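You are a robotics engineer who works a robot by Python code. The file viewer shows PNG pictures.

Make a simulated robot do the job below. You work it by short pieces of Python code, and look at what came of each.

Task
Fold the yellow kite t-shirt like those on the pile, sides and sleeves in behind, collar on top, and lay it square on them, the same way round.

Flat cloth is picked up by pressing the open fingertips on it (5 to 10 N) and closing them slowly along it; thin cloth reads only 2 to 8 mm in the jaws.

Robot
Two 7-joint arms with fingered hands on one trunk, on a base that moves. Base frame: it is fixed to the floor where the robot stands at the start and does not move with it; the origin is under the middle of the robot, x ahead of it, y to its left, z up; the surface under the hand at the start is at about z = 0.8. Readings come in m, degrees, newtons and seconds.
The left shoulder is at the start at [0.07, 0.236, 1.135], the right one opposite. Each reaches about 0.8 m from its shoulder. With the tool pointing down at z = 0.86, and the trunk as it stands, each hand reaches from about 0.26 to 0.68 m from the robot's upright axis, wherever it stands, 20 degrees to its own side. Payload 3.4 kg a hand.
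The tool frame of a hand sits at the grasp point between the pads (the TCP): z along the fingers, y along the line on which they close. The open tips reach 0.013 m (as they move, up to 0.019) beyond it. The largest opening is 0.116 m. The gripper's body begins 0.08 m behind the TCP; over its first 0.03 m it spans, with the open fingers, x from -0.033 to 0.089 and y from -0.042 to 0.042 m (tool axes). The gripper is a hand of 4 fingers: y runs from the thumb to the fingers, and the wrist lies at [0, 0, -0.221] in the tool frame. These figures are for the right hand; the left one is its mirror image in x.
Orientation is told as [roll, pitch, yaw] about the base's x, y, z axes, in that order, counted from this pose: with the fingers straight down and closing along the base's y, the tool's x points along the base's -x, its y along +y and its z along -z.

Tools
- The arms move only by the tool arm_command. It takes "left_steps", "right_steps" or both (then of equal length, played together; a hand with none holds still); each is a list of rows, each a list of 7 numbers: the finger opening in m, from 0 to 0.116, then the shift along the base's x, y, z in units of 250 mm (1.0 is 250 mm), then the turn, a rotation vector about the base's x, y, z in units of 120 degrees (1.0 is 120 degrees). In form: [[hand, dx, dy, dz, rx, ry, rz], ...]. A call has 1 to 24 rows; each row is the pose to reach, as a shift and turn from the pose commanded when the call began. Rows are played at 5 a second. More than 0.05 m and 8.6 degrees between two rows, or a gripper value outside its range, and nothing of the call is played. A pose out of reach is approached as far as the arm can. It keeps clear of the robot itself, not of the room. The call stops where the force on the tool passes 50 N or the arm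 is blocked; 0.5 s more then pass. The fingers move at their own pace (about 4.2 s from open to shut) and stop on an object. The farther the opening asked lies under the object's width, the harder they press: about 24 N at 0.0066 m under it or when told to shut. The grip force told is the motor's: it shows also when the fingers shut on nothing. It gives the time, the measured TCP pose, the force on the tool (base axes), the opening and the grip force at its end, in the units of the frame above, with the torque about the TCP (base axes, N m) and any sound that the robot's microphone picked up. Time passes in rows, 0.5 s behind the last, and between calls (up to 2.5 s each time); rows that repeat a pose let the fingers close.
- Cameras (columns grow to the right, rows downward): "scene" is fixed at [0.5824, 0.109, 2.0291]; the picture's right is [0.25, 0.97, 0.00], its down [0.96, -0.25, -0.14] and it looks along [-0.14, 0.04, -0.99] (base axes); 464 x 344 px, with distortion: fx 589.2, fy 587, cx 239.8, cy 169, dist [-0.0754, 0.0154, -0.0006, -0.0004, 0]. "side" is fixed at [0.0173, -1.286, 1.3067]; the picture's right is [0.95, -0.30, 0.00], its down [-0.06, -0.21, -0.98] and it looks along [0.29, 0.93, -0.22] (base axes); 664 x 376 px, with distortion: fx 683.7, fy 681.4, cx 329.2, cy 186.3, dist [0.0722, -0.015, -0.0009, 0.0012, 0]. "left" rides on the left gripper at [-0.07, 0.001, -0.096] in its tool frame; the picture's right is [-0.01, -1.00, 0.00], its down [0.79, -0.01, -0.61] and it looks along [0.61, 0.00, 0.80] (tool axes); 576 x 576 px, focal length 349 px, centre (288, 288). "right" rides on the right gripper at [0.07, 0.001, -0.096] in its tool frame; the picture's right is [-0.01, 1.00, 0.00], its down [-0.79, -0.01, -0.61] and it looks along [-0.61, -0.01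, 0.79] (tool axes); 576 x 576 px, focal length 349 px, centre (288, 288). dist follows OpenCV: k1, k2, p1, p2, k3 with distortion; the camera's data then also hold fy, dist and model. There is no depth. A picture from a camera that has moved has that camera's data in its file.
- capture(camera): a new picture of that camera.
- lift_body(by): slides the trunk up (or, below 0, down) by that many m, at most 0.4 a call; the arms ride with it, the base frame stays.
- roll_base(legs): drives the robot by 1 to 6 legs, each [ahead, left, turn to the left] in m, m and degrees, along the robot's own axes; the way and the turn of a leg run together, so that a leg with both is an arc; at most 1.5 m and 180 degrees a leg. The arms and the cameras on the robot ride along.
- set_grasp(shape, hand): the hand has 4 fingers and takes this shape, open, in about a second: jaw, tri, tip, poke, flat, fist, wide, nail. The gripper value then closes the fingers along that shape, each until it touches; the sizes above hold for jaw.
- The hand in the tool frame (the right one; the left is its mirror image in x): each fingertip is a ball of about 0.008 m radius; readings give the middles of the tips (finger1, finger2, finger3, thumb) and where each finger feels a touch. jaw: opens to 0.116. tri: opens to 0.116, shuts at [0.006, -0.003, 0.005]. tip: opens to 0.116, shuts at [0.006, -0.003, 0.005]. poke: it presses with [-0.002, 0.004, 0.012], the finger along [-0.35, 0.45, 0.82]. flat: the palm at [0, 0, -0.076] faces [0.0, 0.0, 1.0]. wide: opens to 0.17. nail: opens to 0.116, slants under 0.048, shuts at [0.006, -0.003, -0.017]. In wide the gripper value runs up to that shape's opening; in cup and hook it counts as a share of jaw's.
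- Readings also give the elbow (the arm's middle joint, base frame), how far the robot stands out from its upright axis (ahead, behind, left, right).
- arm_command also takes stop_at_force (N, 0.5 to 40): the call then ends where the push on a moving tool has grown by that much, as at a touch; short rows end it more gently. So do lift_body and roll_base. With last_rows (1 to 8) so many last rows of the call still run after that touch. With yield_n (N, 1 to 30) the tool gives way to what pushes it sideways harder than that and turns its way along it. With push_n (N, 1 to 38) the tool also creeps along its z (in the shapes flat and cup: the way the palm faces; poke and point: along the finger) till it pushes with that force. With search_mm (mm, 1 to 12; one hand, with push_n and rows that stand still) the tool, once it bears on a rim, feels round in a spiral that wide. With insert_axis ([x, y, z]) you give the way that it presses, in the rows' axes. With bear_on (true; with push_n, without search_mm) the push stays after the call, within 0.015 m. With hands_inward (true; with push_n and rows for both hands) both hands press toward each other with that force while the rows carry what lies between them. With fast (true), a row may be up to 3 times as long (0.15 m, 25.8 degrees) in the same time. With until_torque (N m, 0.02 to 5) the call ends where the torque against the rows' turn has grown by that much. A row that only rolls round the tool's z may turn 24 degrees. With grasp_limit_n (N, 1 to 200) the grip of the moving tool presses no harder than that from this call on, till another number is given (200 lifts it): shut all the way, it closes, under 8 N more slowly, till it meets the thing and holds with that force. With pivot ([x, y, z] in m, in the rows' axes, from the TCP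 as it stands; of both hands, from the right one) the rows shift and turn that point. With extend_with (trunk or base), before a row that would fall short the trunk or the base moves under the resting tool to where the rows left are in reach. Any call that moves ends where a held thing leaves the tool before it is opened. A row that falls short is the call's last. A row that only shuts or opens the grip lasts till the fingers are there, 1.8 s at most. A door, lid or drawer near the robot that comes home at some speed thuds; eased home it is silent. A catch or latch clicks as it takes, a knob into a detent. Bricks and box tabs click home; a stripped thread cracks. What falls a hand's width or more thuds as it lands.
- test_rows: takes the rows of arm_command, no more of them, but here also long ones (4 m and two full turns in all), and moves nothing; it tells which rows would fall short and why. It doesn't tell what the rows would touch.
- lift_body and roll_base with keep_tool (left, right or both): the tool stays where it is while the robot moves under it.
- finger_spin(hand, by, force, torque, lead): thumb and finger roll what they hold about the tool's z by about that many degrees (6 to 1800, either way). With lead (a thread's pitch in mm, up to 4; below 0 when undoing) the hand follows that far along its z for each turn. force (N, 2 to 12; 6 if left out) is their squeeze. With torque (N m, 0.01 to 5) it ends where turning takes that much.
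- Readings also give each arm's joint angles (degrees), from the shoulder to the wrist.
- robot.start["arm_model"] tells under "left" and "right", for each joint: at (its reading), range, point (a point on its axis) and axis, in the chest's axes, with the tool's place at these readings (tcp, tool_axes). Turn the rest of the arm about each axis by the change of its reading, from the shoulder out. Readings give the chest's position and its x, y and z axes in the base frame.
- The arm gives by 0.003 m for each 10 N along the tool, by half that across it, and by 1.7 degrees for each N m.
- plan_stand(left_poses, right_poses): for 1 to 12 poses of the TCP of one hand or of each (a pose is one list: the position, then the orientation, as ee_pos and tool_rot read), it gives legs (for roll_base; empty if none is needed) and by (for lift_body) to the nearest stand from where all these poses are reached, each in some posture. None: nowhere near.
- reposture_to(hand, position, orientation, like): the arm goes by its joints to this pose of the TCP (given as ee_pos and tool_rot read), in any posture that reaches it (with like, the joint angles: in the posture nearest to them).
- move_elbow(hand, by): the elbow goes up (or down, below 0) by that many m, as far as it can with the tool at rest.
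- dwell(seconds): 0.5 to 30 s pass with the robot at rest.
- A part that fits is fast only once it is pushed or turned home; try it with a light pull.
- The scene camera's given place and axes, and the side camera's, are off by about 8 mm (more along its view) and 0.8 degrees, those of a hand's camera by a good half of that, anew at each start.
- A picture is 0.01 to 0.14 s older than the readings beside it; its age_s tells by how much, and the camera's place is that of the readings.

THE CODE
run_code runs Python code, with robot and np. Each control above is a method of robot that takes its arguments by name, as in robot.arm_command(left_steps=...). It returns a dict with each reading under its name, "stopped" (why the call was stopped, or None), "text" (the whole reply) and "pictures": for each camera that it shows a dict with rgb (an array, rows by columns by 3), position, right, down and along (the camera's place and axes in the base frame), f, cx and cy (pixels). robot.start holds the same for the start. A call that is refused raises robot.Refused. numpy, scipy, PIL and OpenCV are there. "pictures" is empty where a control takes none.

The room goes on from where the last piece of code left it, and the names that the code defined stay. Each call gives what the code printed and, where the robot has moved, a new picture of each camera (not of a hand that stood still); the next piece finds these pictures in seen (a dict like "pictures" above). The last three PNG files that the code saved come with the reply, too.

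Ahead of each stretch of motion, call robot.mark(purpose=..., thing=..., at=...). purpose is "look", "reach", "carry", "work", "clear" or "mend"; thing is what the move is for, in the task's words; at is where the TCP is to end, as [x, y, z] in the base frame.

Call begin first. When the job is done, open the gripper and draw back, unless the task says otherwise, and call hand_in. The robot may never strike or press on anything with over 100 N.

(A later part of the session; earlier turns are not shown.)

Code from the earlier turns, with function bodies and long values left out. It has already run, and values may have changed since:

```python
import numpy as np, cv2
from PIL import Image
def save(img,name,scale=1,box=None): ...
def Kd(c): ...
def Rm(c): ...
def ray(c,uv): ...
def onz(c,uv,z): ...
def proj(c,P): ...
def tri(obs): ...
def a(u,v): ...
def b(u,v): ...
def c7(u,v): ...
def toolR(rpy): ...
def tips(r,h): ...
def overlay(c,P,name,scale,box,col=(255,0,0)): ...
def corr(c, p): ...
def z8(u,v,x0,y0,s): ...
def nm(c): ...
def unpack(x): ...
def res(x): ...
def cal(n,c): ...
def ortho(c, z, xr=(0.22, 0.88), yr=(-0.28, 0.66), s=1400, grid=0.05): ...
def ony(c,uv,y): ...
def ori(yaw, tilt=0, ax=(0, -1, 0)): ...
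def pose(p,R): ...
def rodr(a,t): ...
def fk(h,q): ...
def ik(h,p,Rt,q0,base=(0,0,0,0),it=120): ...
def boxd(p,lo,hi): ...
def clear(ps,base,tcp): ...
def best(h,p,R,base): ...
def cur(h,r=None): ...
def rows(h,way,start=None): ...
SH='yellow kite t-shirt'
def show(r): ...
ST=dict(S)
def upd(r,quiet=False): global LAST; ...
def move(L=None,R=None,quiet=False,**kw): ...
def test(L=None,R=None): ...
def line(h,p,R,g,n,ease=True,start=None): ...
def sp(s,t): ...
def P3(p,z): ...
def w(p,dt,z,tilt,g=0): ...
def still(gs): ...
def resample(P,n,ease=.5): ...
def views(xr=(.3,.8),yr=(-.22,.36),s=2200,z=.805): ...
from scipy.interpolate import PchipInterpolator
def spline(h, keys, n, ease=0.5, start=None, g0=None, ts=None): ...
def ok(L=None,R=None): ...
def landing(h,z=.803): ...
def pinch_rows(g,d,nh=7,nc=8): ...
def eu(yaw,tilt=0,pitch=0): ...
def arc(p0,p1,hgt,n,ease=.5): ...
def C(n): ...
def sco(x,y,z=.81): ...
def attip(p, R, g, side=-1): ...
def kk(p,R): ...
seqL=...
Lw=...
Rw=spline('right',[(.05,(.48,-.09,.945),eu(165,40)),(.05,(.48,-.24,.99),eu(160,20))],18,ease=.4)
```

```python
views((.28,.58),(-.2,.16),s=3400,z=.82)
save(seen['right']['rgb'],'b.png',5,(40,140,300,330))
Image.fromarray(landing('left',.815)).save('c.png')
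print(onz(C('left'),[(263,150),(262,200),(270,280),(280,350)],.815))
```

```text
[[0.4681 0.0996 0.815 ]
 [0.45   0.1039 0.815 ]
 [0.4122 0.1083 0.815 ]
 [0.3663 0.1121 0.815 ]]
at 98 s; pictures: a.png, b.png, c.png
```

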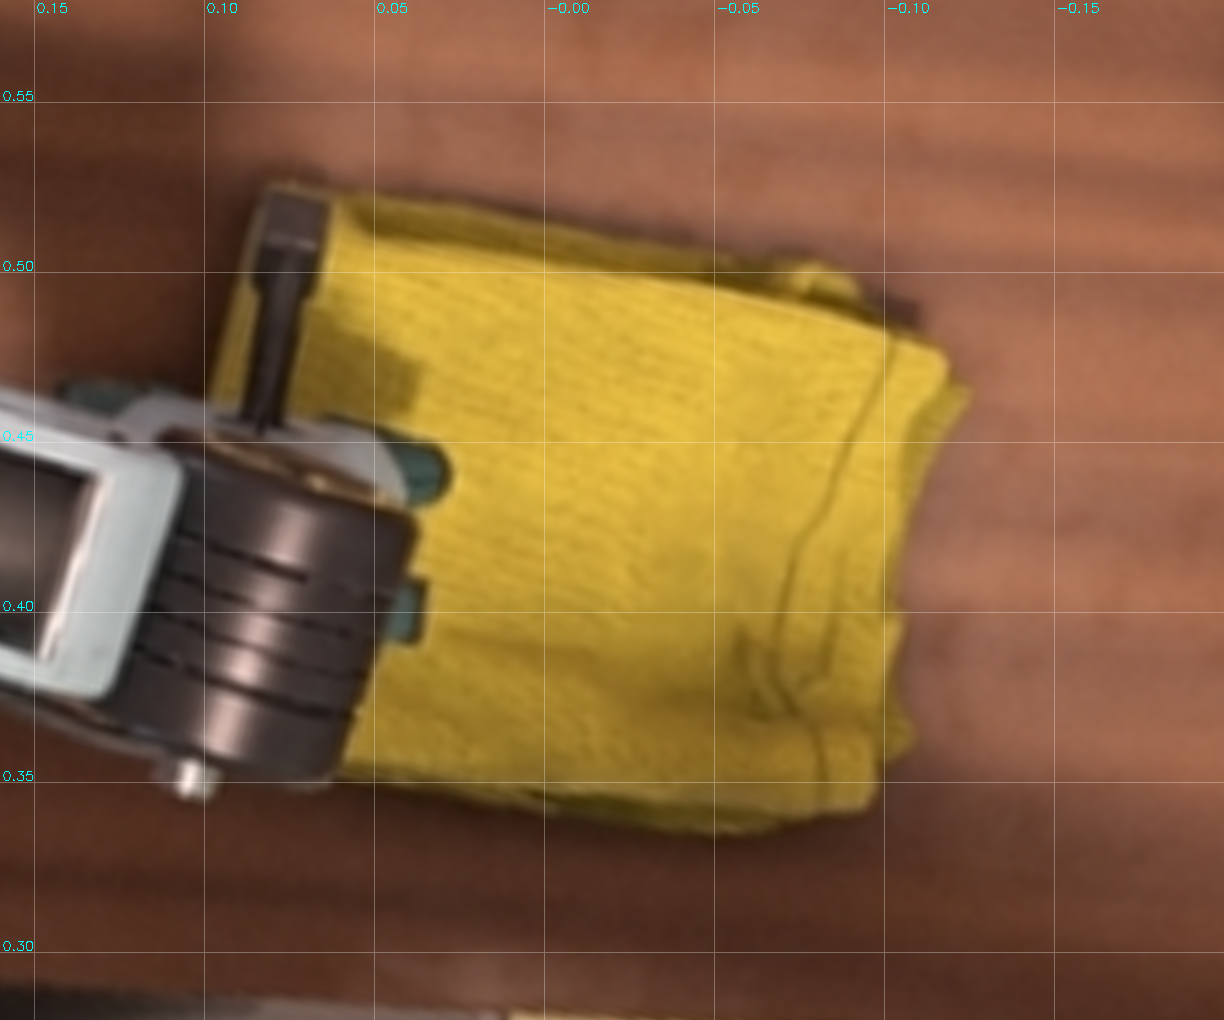

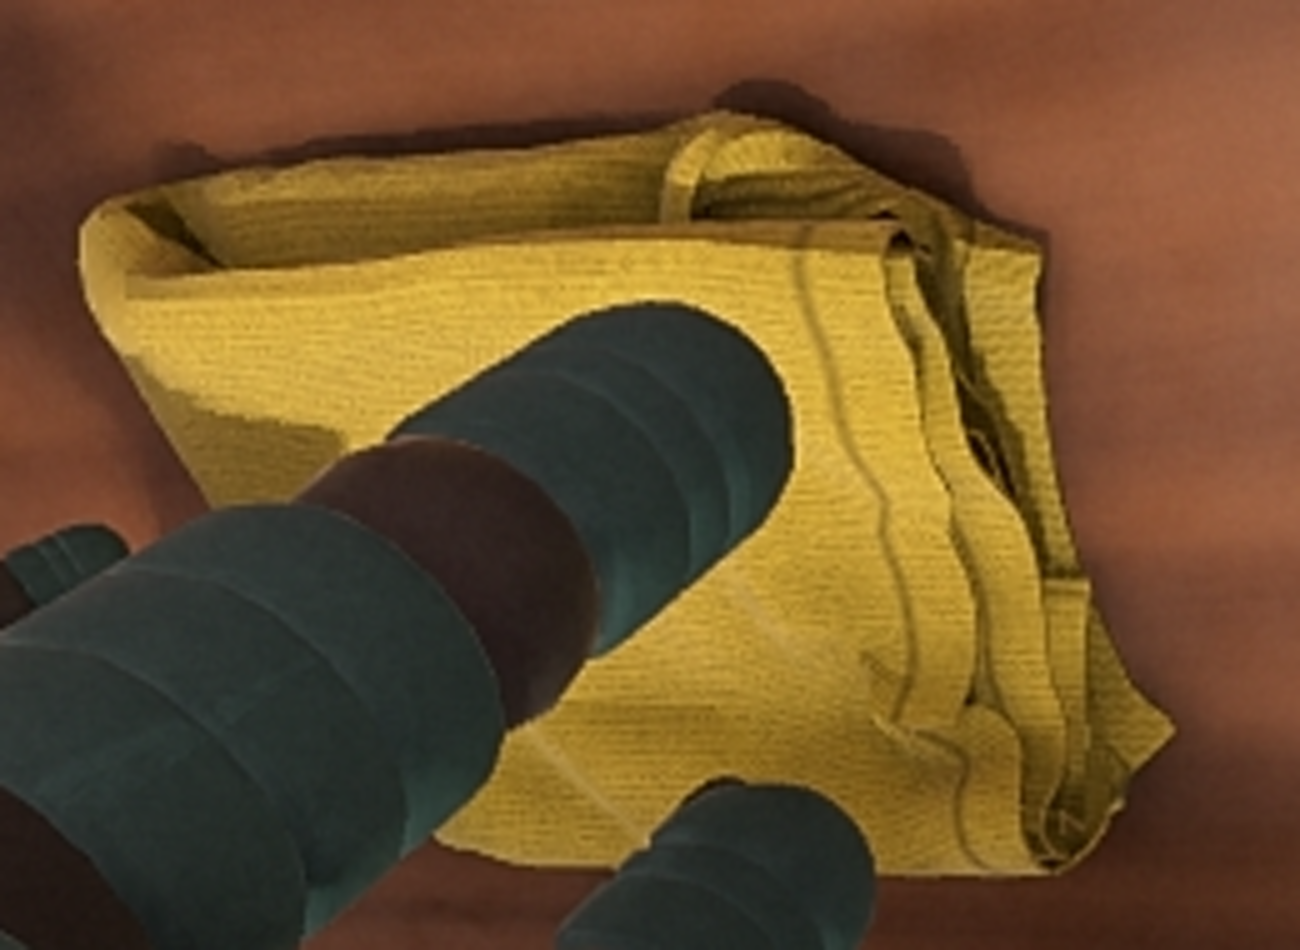

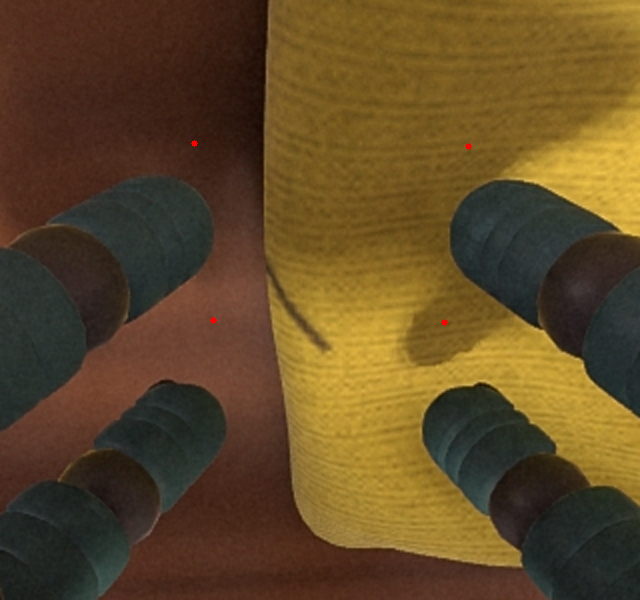

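```python
robot.mark(purpose='reach',thing='folded '+SH,at=[.44,.094,.82])
pre=[[.034,0,.001/.25,dz/.25,0,0,0] for dz in(-.008,-.016,-.022)]
st=pre+[[.034,0,.001/.25,-.025/.25,0,0,0]]*6+[[float(g),0,.001/.25,-.025/.25,0,0,0] for g in list(np.linspace(.030,0,8))+[0,0]]
r=upd(robot.arm_command(left_steps=st,push_n=7))
print(r['left_fingertips'])
```

```text
t 104.4 stopped None base [0.1661, 0.1845, 0.0] trunk [0.1696, 0.1805, 1.2144]
  left [0.4396, 0.0933, 0.8181] [-0.3, 0.0, -10.0] F [-0.4, -1.4, 6.7] w 0.0133 gf 24.2 q [  80.   -4. -114.   99. -105.   69.    9.]
  right [0.4797, -0.2398, 0.99] [-20.0, 0.1, 160.0] F [0.9, -0.5, 0.5] w 0.0493 gf 0.0 q [ 68. 116. -77. 121. -67.  71. -69.]
[[-0.019, 0.0068, 0.0017], [0.0188, 0.0089, 0.0014], [0.0188, -0.0086, 0.0026], [-0.0187, -0.0107, 0.0031]]
at 104 s; pictures: scene, left, side
```

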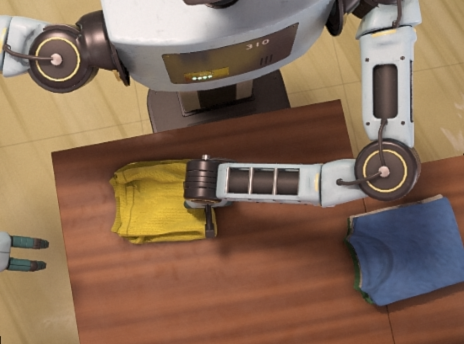

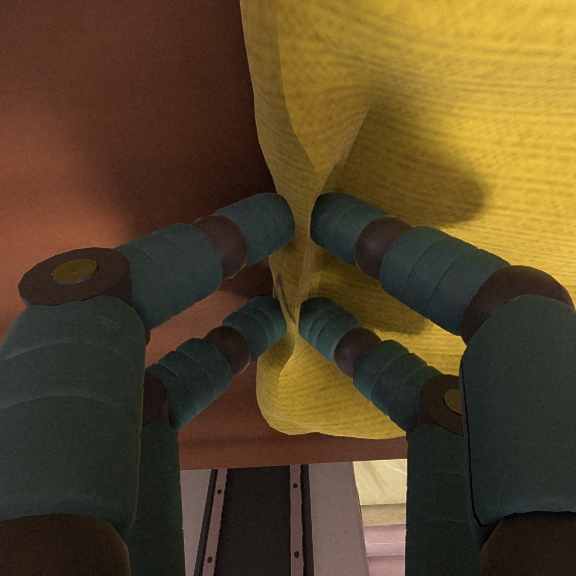

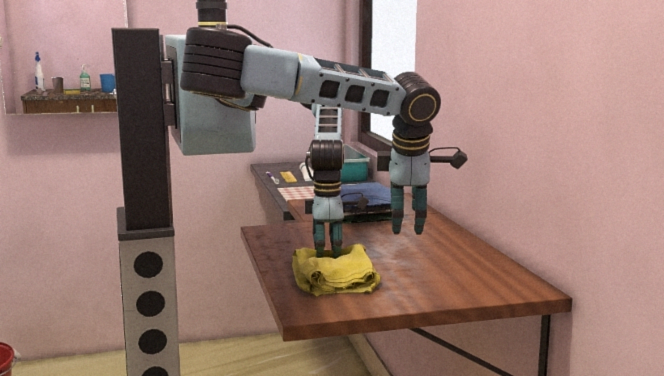

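```python
views((.28,.58),(-.2,.16),s=3400,z=.82)
save(seen['side']['rgb'],'b.png',8,(260,210,420,310))
save(seen['left']['rgb'],'c.png',3,(130,0,480,430))
```

```text
at 104 s; pictures: a.png, b.png, c.png
```

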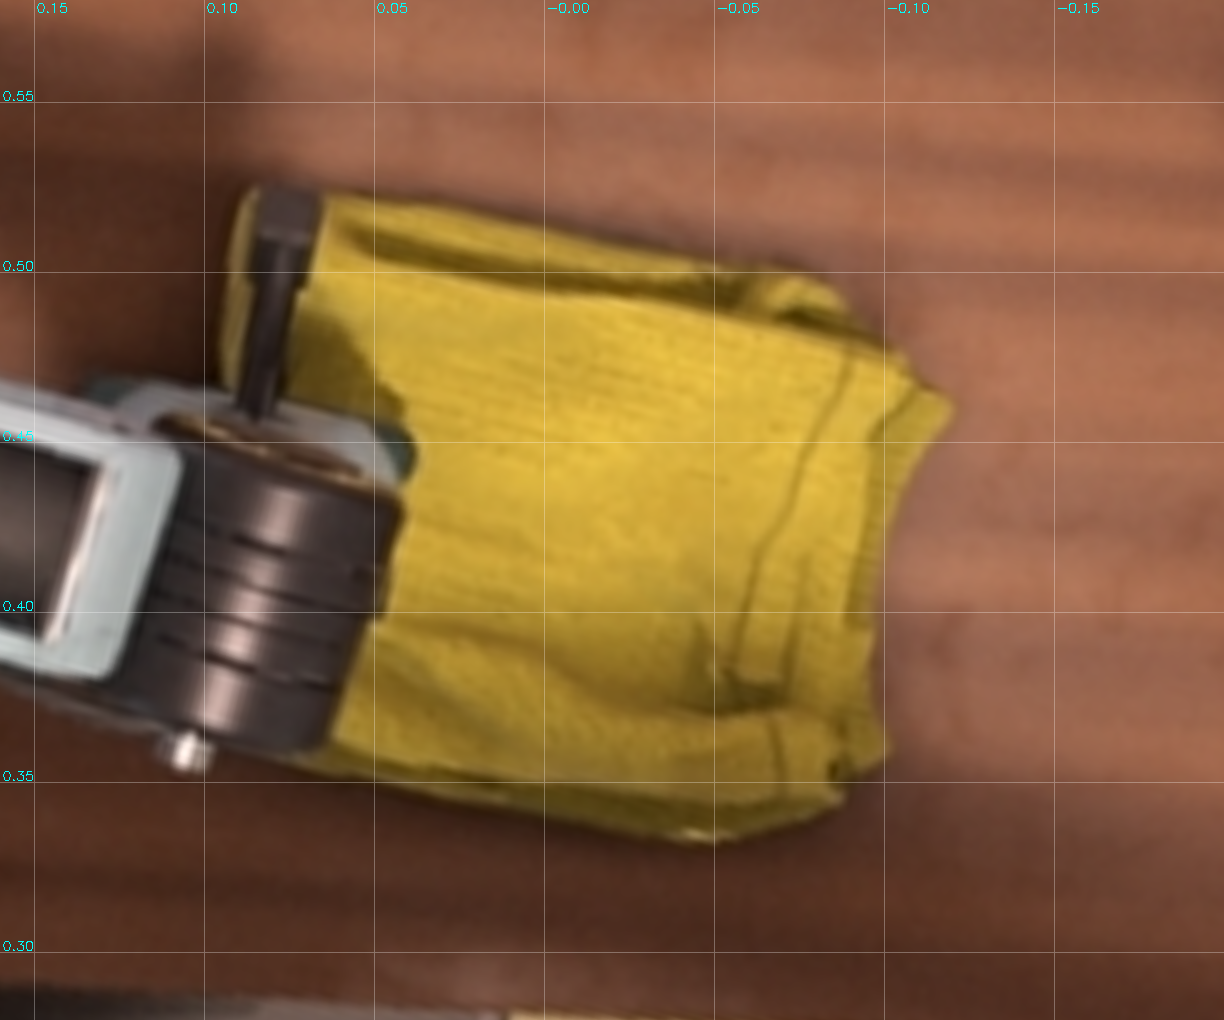

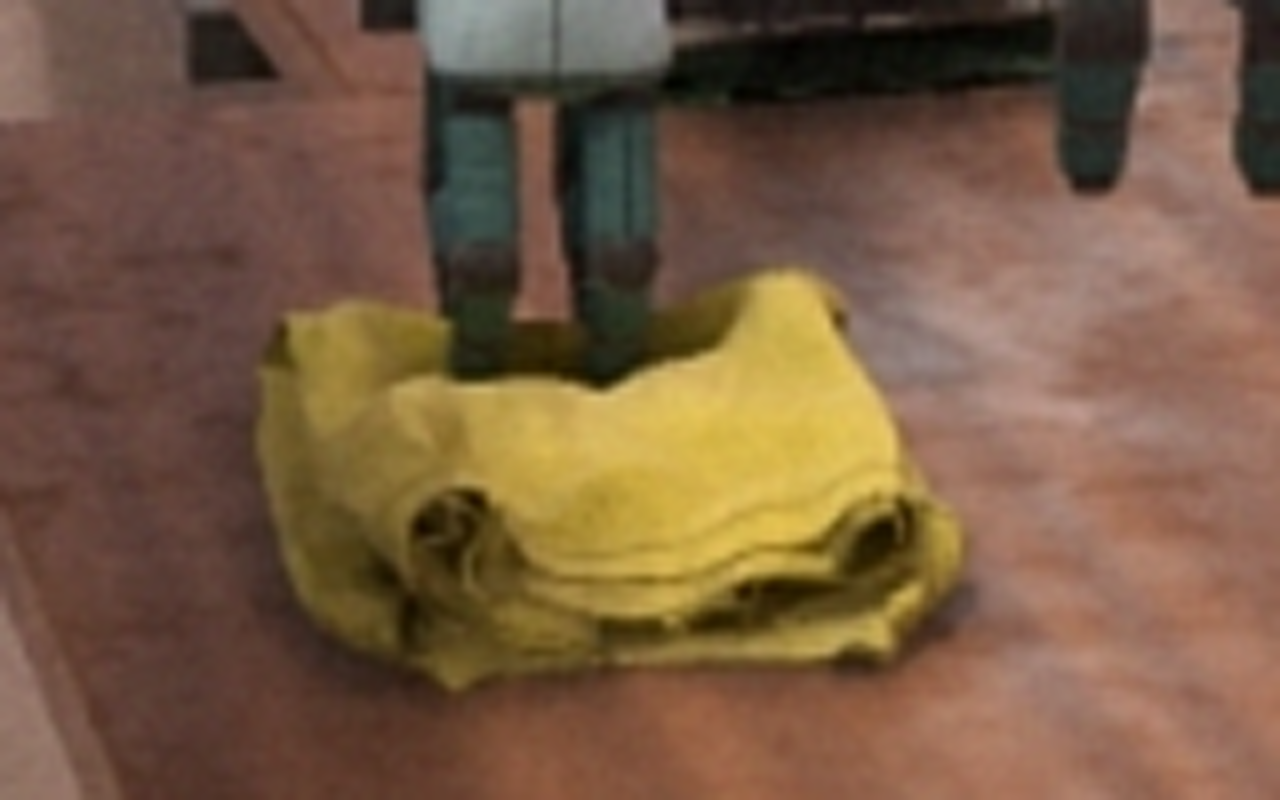

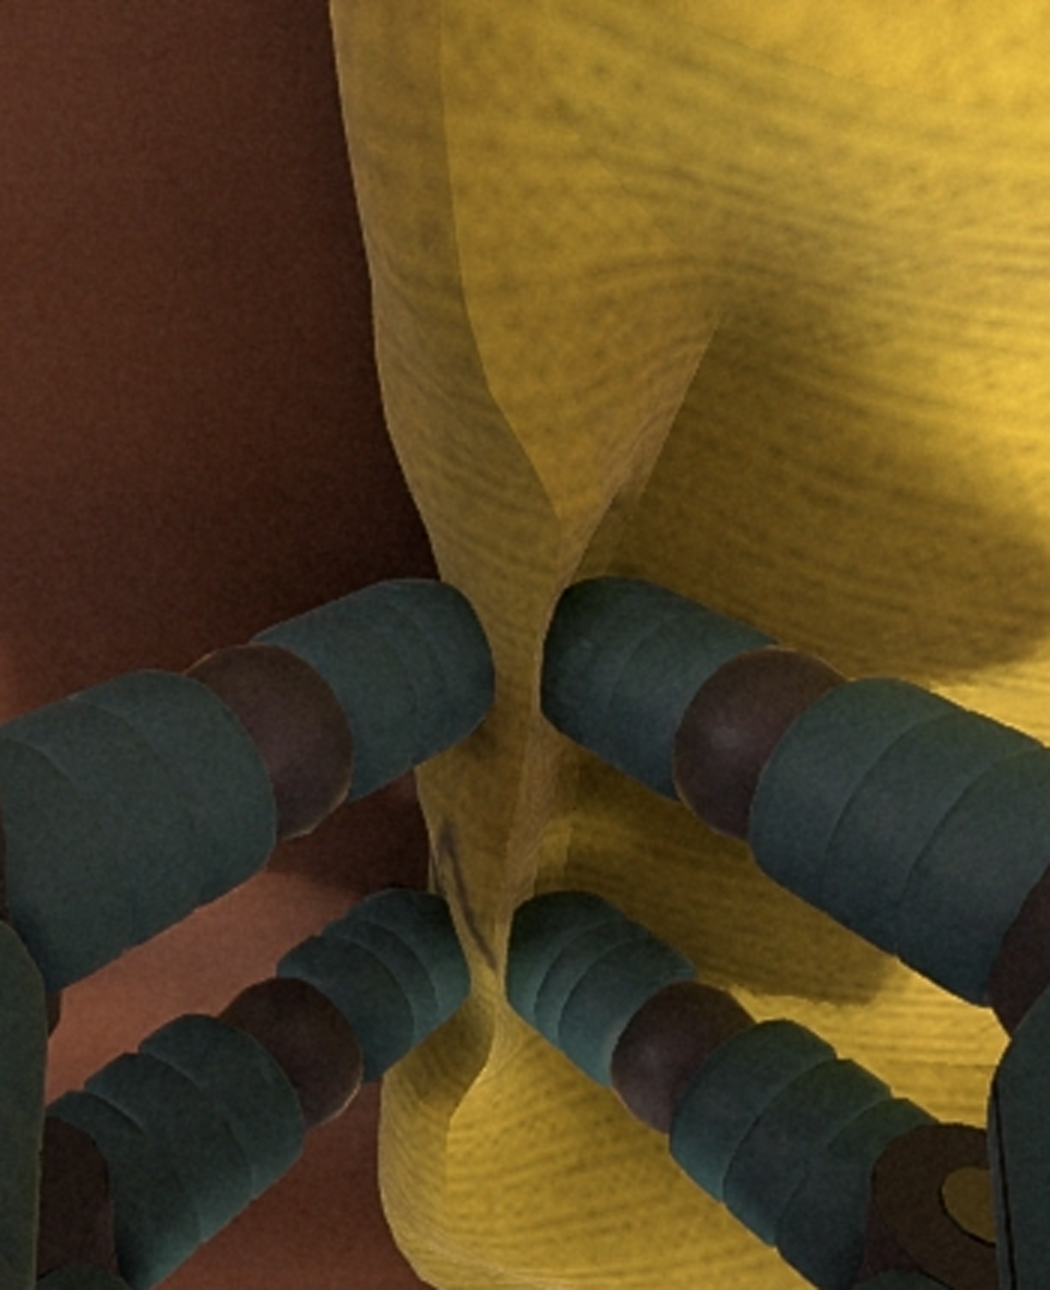

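```python
robot.mark(purpose='carry',thing='folded '+SH,at=[.651,.55,.89])
Lw=spline('left',[(0,(.4395,.092,.85),eu(-10)),(0,(.437,.078,.93),eu(-10)),(0,(.440,.075,1.01),eu(-10)),(0,(.455,.09,1.07),eu(-6))],16,ease=.6)
if ok(Lw): r=move(Lw)
```

```text
t 108.3 stopped None base [0.1661, 0.1844, 0.0] trunk [0.1701, 0.1807, 1.2144]
  left [0.4553, 0.0906, 1.0678] [0.2, 0.1, -6.0] F [-0.2, -0.2, -0.4] w 0.0129 gf 24.0 q [100.   0. -84. 105. -78.  93.   9.]
  right [0.4798, -0.2398, 0.99] [-20.0, 0.1, 160.0] F [1.1, -0.6, 0.2] w 0.0493 gf 0.1 q [ 68. 116. -77. 121. -67.  71. -69.]
at 108 s; pictures: scene, left, side
```

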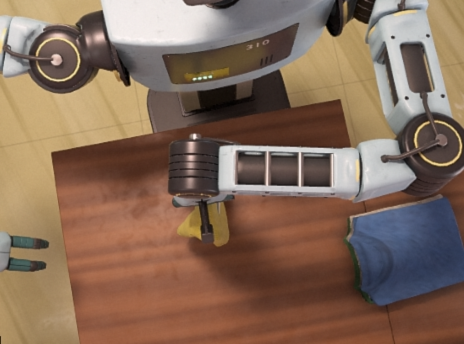

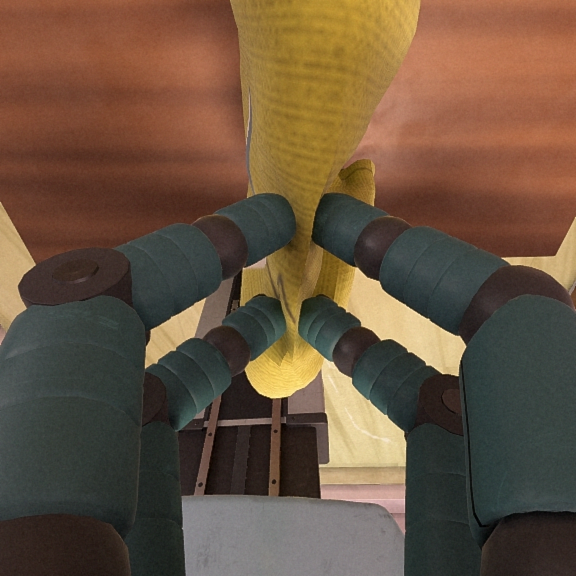

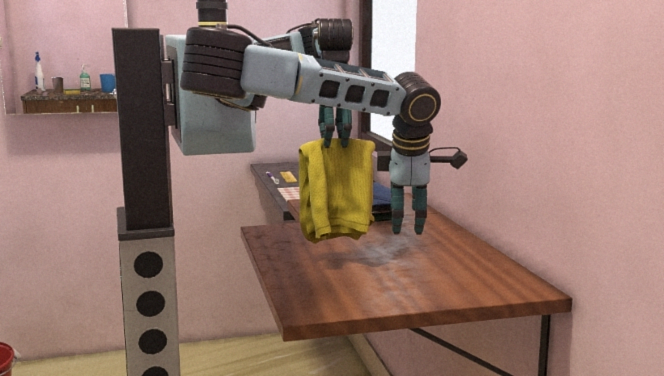

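```python
save(seen['side']['rgb'],'b.png',6,(250,110,430,290))
```

```text
at 108 s; pictures: b.png
```

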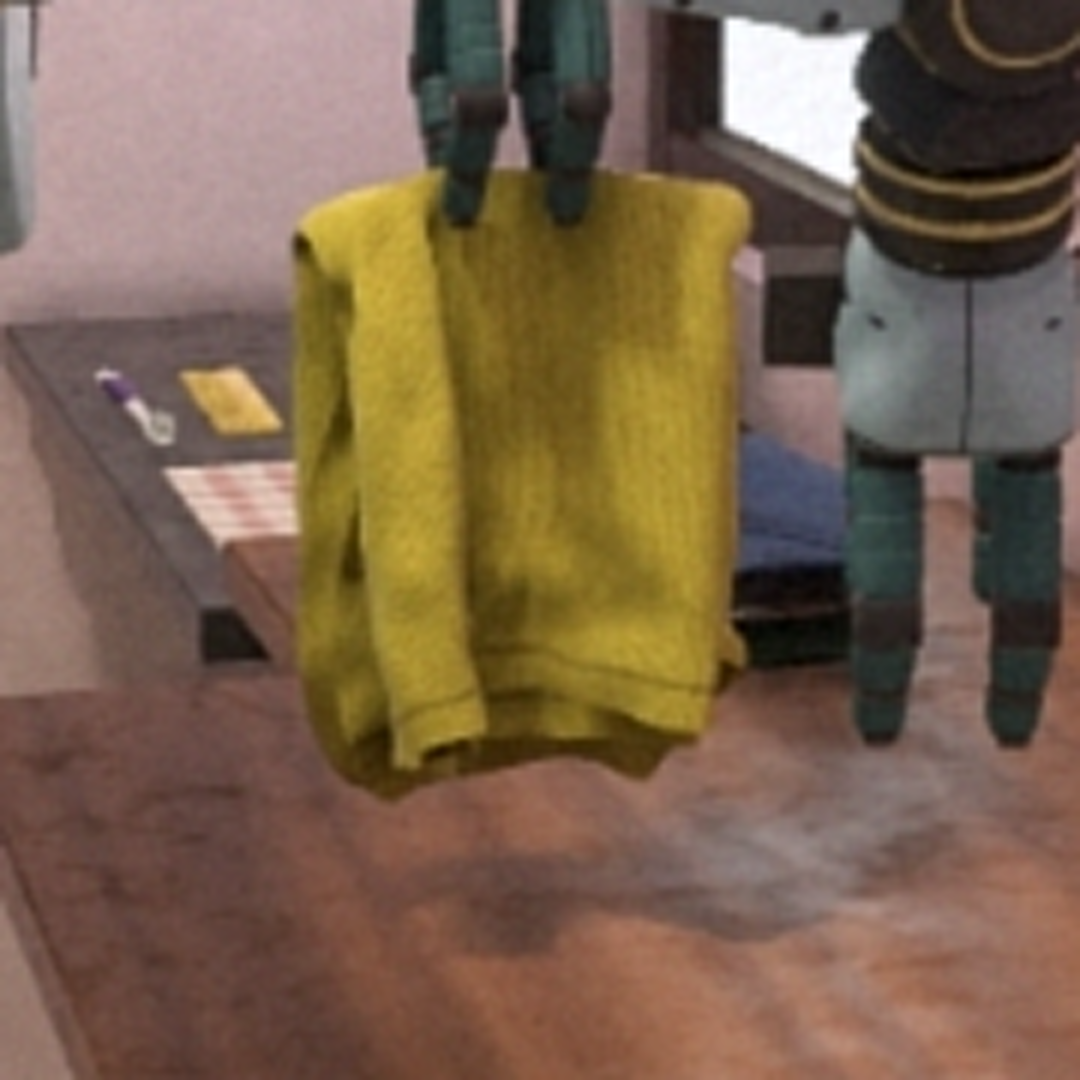

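```python
cs=C('side')
def bb(u_,v_): return ((u_+.5)/6-.5+250,(v_+.5)/6-.5+110)
for k,uv in dict(tipn=(390,798),tipf=(645,778),hemn=(405,768),hemf=(695,742),topn=(295,235),topf=(750,205),top=(510,168),edge_n=(298,600),edge_f=(745,650)).items(): print(k,ony(cs,bb(*uv),.09))
robot.mark(purpose='carry',thing='folded '+SH,at=[.651,.55,.89])
p0,_=cur('left')
n=36;f=np.arange(1,n+1)/n;e=.45*f+.55*(1-np.cos(np.pi*f))/2
Pk=PchipInterpolator([0,.5,1],[p0,(.565,.19,1.10),(.651,.325,1.10)])(e)
Lw=[(0,p,eu(-6+186*x)) for p,x in zip(Pk,e)]
print(ok(Lw[1::2]))
```

```text
tipn [0.4102 0.09   0.8434]
tipf [0.5092 0.09   0.8415]
hemn [0.416  0.09   0.8543]
hemf [0.529  0.09   0.8537]
topn [0.3767 0.09   1.0549]
topf [0.5478 0.09   1.0566]
top [0.4561 0.09   1.0748]
edge_n [0.3762 0.09   0.9215]
edge_f [0.5485 0.09   0.8878]
left hand would fall short: row 17, 18 (row 17: joint 7 at its end (1 is at the shoulder); short by 0.001 m and 43.0 degrees; another posture of the arm reaches the last pose; with extend_with the robot looks for a place from which the rows are in reach)
False
at 108 s; pictures: scene, side
```

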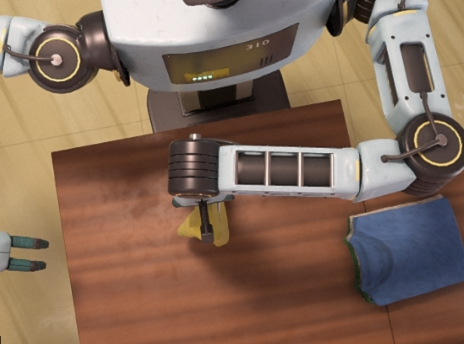

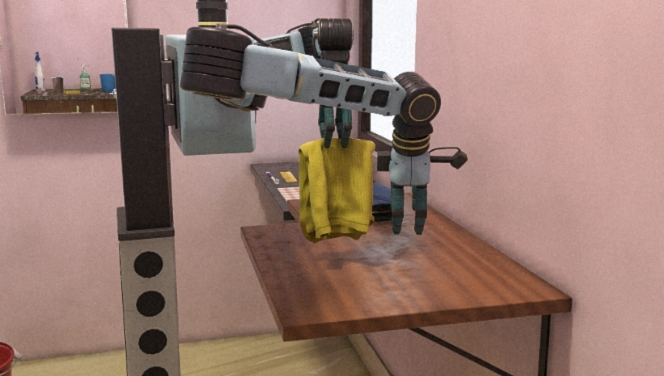

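```python
p0,Ra=cur('left')
inc=np.ones(24);inc[[0,-1]]=.55;inc[[1,-2]]=.85;e=np.cumsum(inc)/inc.sum()
f=np.arange(1,25)/24;e2=.4*f+.6*(1-np.cos(np.pi*f))/2
Pk=PchipInterpolator([0,.5,1],[p0,(.565,.195,1.10),(.657,.325,1.10)])(e2)
st=[[0.,*map(float,(p-p0)/.25),0.,0.,float(186*x/120)] for p,x in zip(Pk,e)]
print(186*inc.max()/inc.sum())
t=robot.test_rows(left_steps=st)['text'];print(t.split('\n')[0])
if 'every row is in reach' in t:
    robot.mark(purpose='carry',thing='folded '+SH,at=[.657,.325,1.10])
    r=upd(robot.arm_command(left_steps=st))
```

```text
8.157894736842104
every row is in reach
t 116.3 stopped None base [0.1661, 0.1844, 0.0] trunk [0.1706, 0.182, 1.2152]
  left [0.6567, 0.3255, 1.0996] [0.2, -0.3, 179.9] F [-0.5, -0.7, -0.2] w 0.0116 gf 23.5 q [110.  37. -98.  93. -73.  94. 145.]
  right [0.4799, -0.2397, 0.99] [-20.0, 0.1, 160.0] F [1.0, -0.5, 0.3] w 0.0493 gf 0.0 q [ 68. 116. -78. 121. -67.  70. -69.]
at 116 s; pictures: scene, left, side
```

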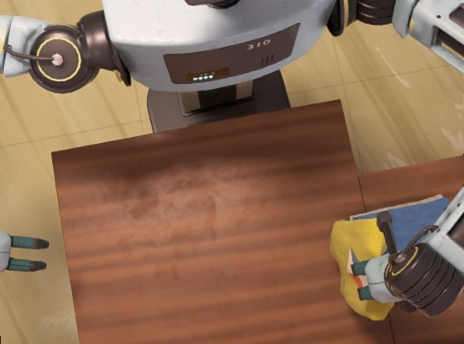

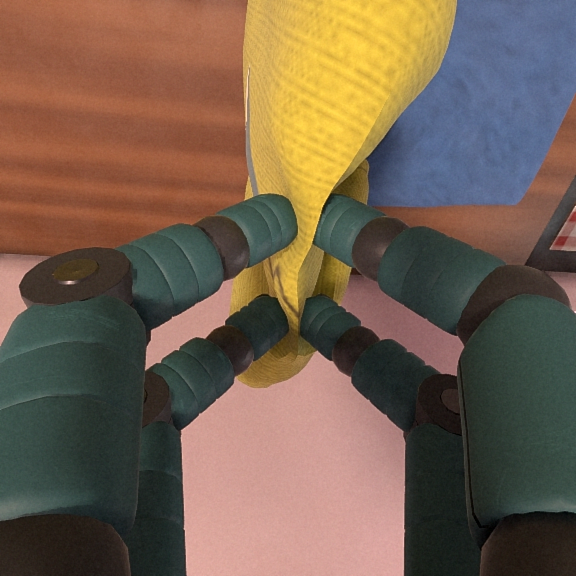

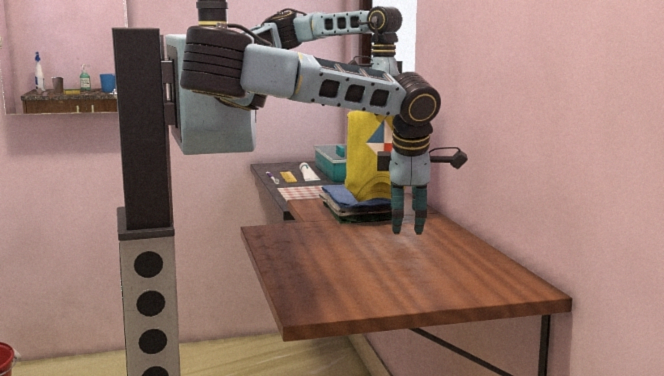

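```python
save(seen['side']['rgb'],'b.png',8,(310,100,430,230))
save(seen['scene']['rgb'],'a.png',8,(320,190,464,330))
cs=C('side');cc=C('scene')
Pt=[(.60,.325,.875),(.70,.325,.875),(.60,.30,.875),(.565,.325,1.085),(.737,.325,1.085)]
print((proj(cs,Pt)-[310,100])*8);print((proj(cc,Pt)-[320,190])*8)
print(onz(C('left'),[(383,207),(529,205),(575,85)],.855))
```

```text
[[395.7847 778.0456]
 [682.604  755.3863]
 [422.5958 796.3398]
 [296.8107 136.4198]
 [804.1021 114.1265]]
[[ 177.0168  412.4055]
 [ 287.296   810.9582]
 [  79.2595  438.0968]
 [ 315.66    214.2005]
 [ 550.6362 1050.2118]]
[[0.7436 0.4191 0.855 ]
 [0.7402 0.5665 0.855 ]
 [0.6343 0.5599 0.855 ]]
at 116 s; pictures: b.png, a.png
```

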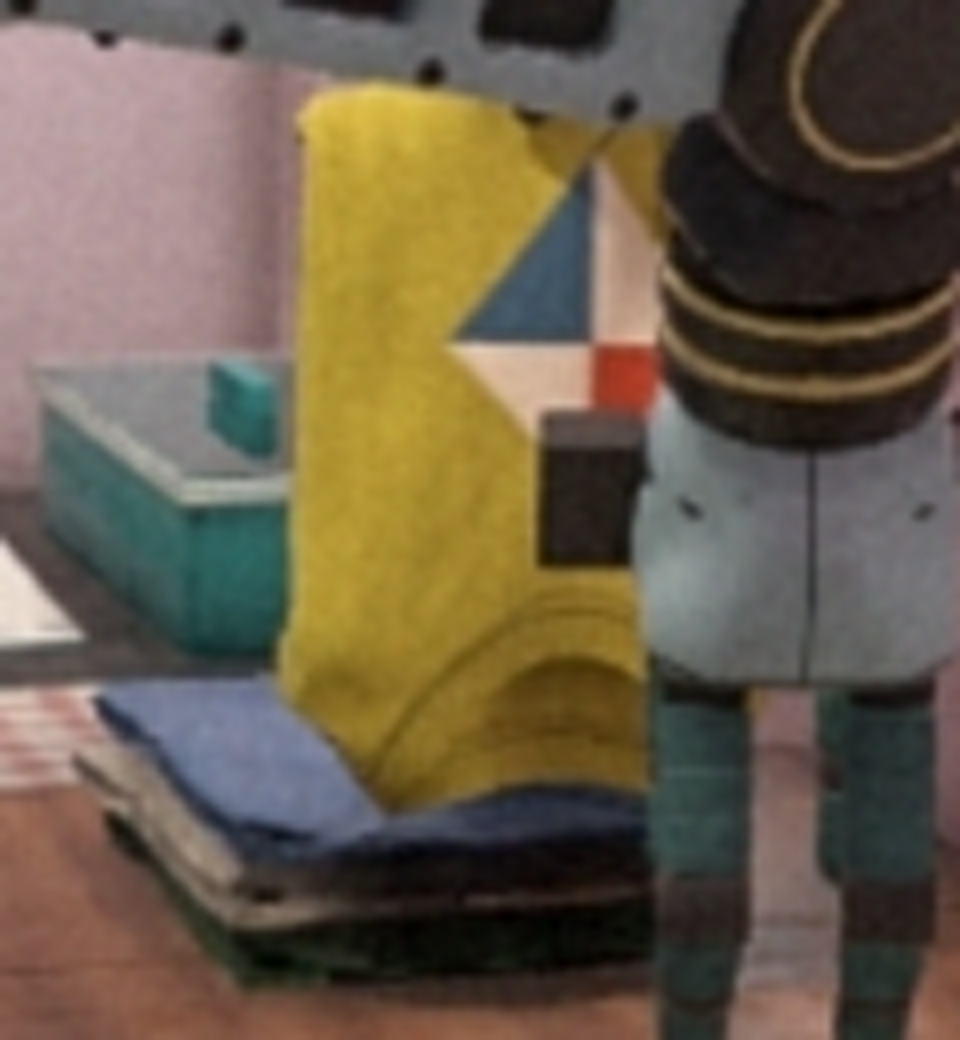

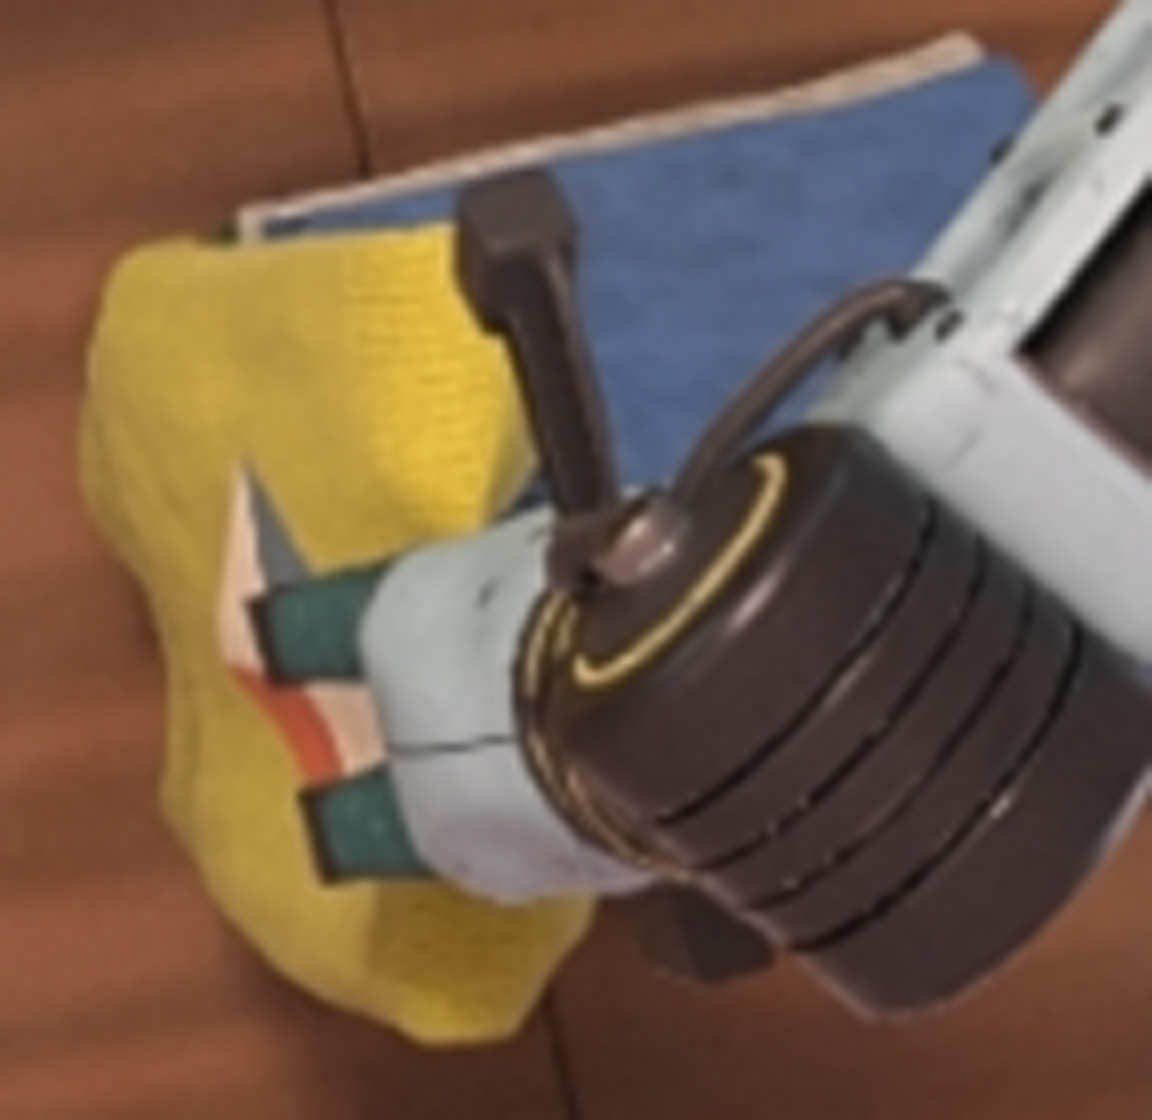

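```python
keys=[(0,(.657,.331,1.078),eu(180,-2)),(0,(.657,.365,1.062),eu(180,-10)),(0,(.657,.425,1.035),eu(180,-22)),(0,(.657,.48,.992),eu(180,-34)),(0,(.657,.522,.94),eu(180,-45)),(0,(.657,.545,.898),eu(180,-52))]
Lw=spline('left',keys,20,ease=.4)
if ok(Lw):
    robot.mark(purpose='carry',thing='folded '+SH,at=[.657,.555,.888])
    r=move(Lw)
```

```text
t 122.1 stopped None base [0.1661, 0.1844, 0.0] trunk [0.1702, 0.183, 1.2152]
  left [0.657, 0.5455, 0.898] [51.9, 0.1, -179.5] F [-1.3, -2.1, 0.3] w 0.0109 gf 23.9 q [ 68.  61. -92.  52. -34.  82.  66.]
  right [0.4798, -0.2388, 0.9904] [-20.0, 0.1, 160.0] F [0.9, -0.7, 0.4] w 0.0493 gf 0.0 q [ 68. 116. -78. 121. -67.  70. -69.]
at 122 s; pictures: scene, left, side
```

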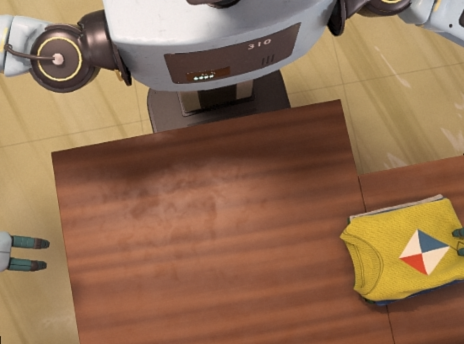

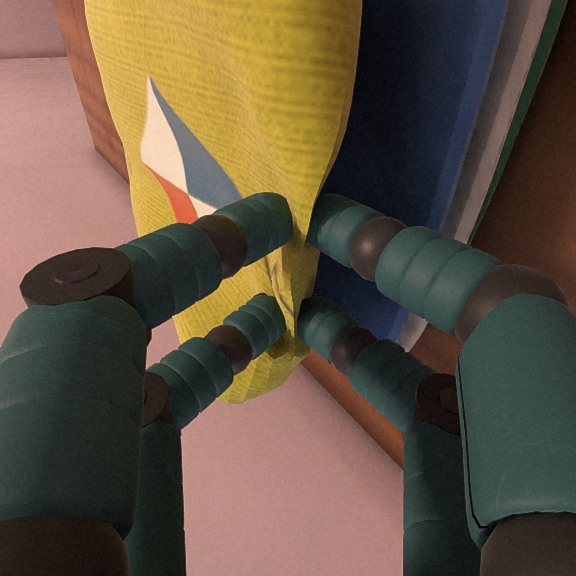

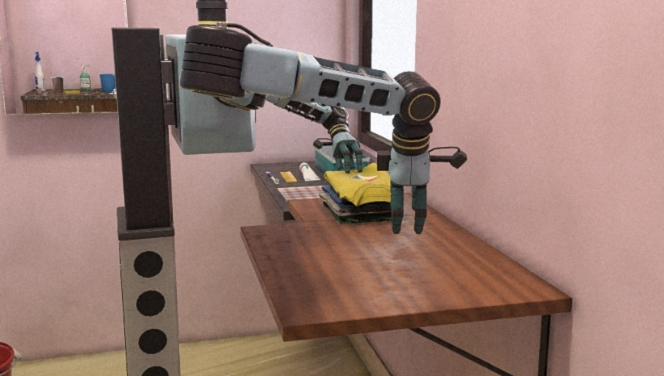

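```python
def pileview(z=.88,name='a.png'):
    xr=(.5,.82);yr=(.28,.62);s=3000
    im=ortho(C('scene'),z,xr,yr,s)
    outl=np.array([(.560,.372),(.564,.553),(.570,.562),(.65,.565),(.738,.565),(.741,.367),(.70,.339),(.65,.350),(.598,.340),(.585,.357)])
    cv2.polylines(im,[np.int32(np.c_[(yr[1]-outl[:,1])*s,(xr[1]-outl[:,0])*s])],True,(255,0,0),1)
    Image.fromarray(im).save(name)
pileview()
save(seen['side']['rgb'],'b.png',8,(300,140,430,240))
```

```text
at 122 s; pictures: a.png, b.png
```

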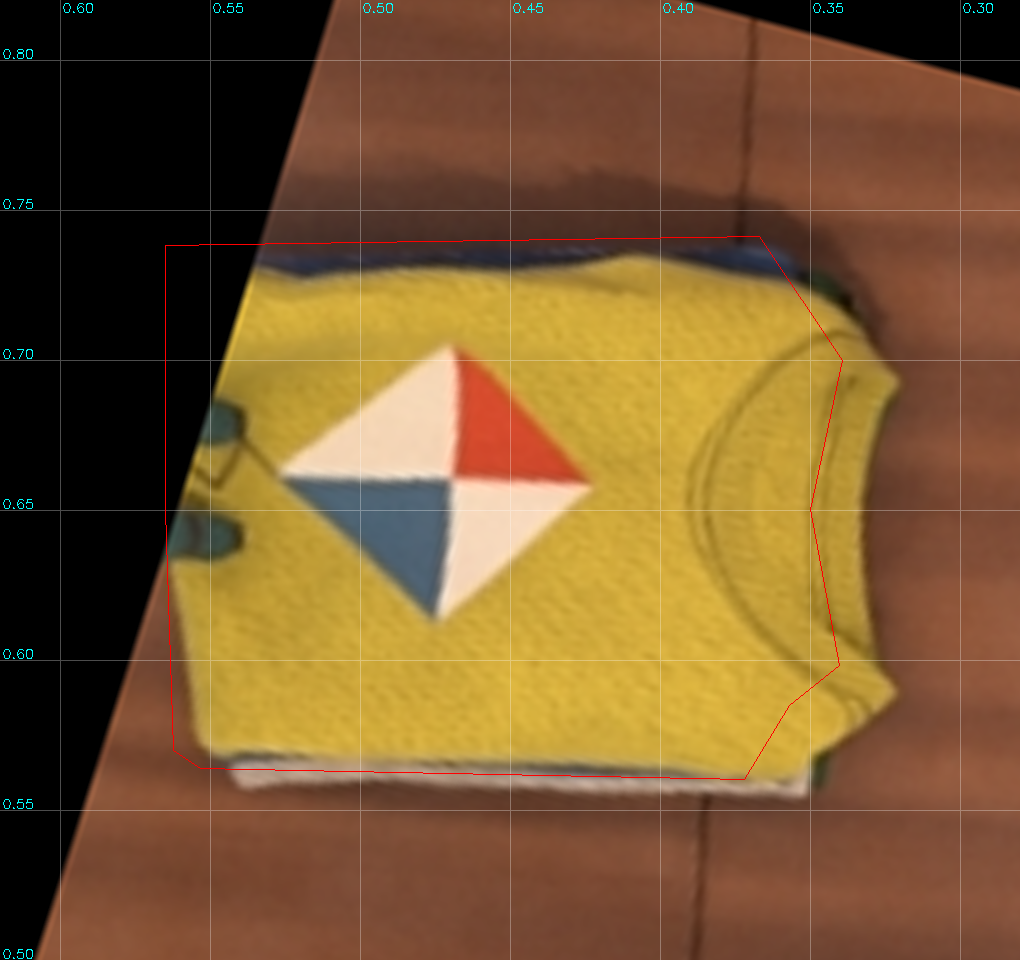

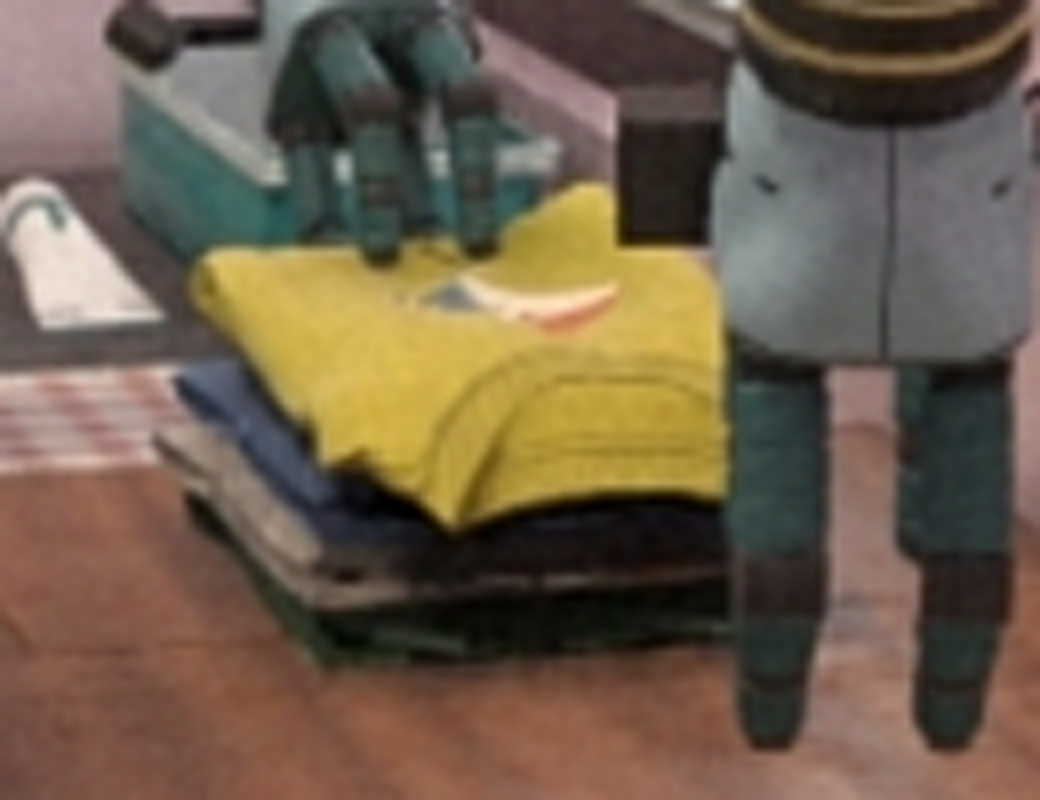

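```python
Lw=spline('left',[(0,(.657,.554,.894),eu(180,-53)),(0,(.657,.561,.884),eu(180,-54))],5,ease=.3)
if ok(Lw):
    robot.mark(purpose='carry',thing='folded '+SH,at=[.657,.561,.884])
    r=move(Lw)
```

```text
t 126.3 stopped None base [0.1661, 0.1844, 0.0] trunk [0.1702, 0.1829, 1.2152]
  left [0.657, 0.5614, 0.884] [54.2, -0.1, 179.8] F [-1.0, -2.1, 0.4] w 0.0109 gf 23.8 q [ 65.  54. -91.  38. -31.  90.  59.]
  right [0.4797, -0.2389, 0.9904] [-20.0, 0.1, 160.0] F [0.5, -0.5, 0.6] w 0.0493 gf 0.1 q [ 68. 116. -78. 121. -67.  70. -69.]
at 126 s; pictures: scene, left, side
```

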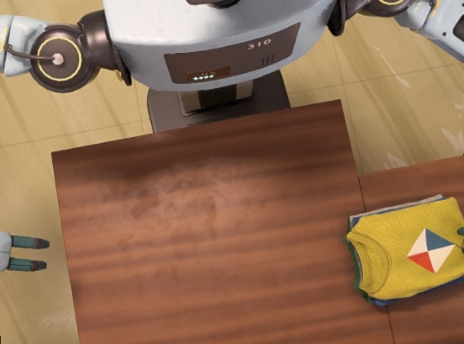

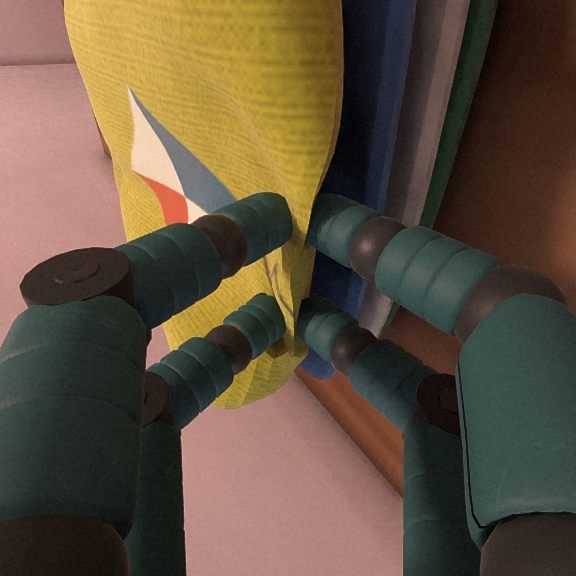

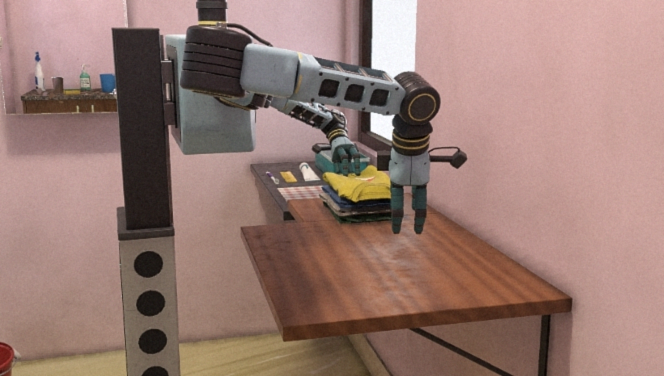

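```python
pileview(.875)
save(seen['side']['rgb'],'b.png',8,(300,140,430,240))
```

```text
at 126 s; pictures: a.png, b.png
```

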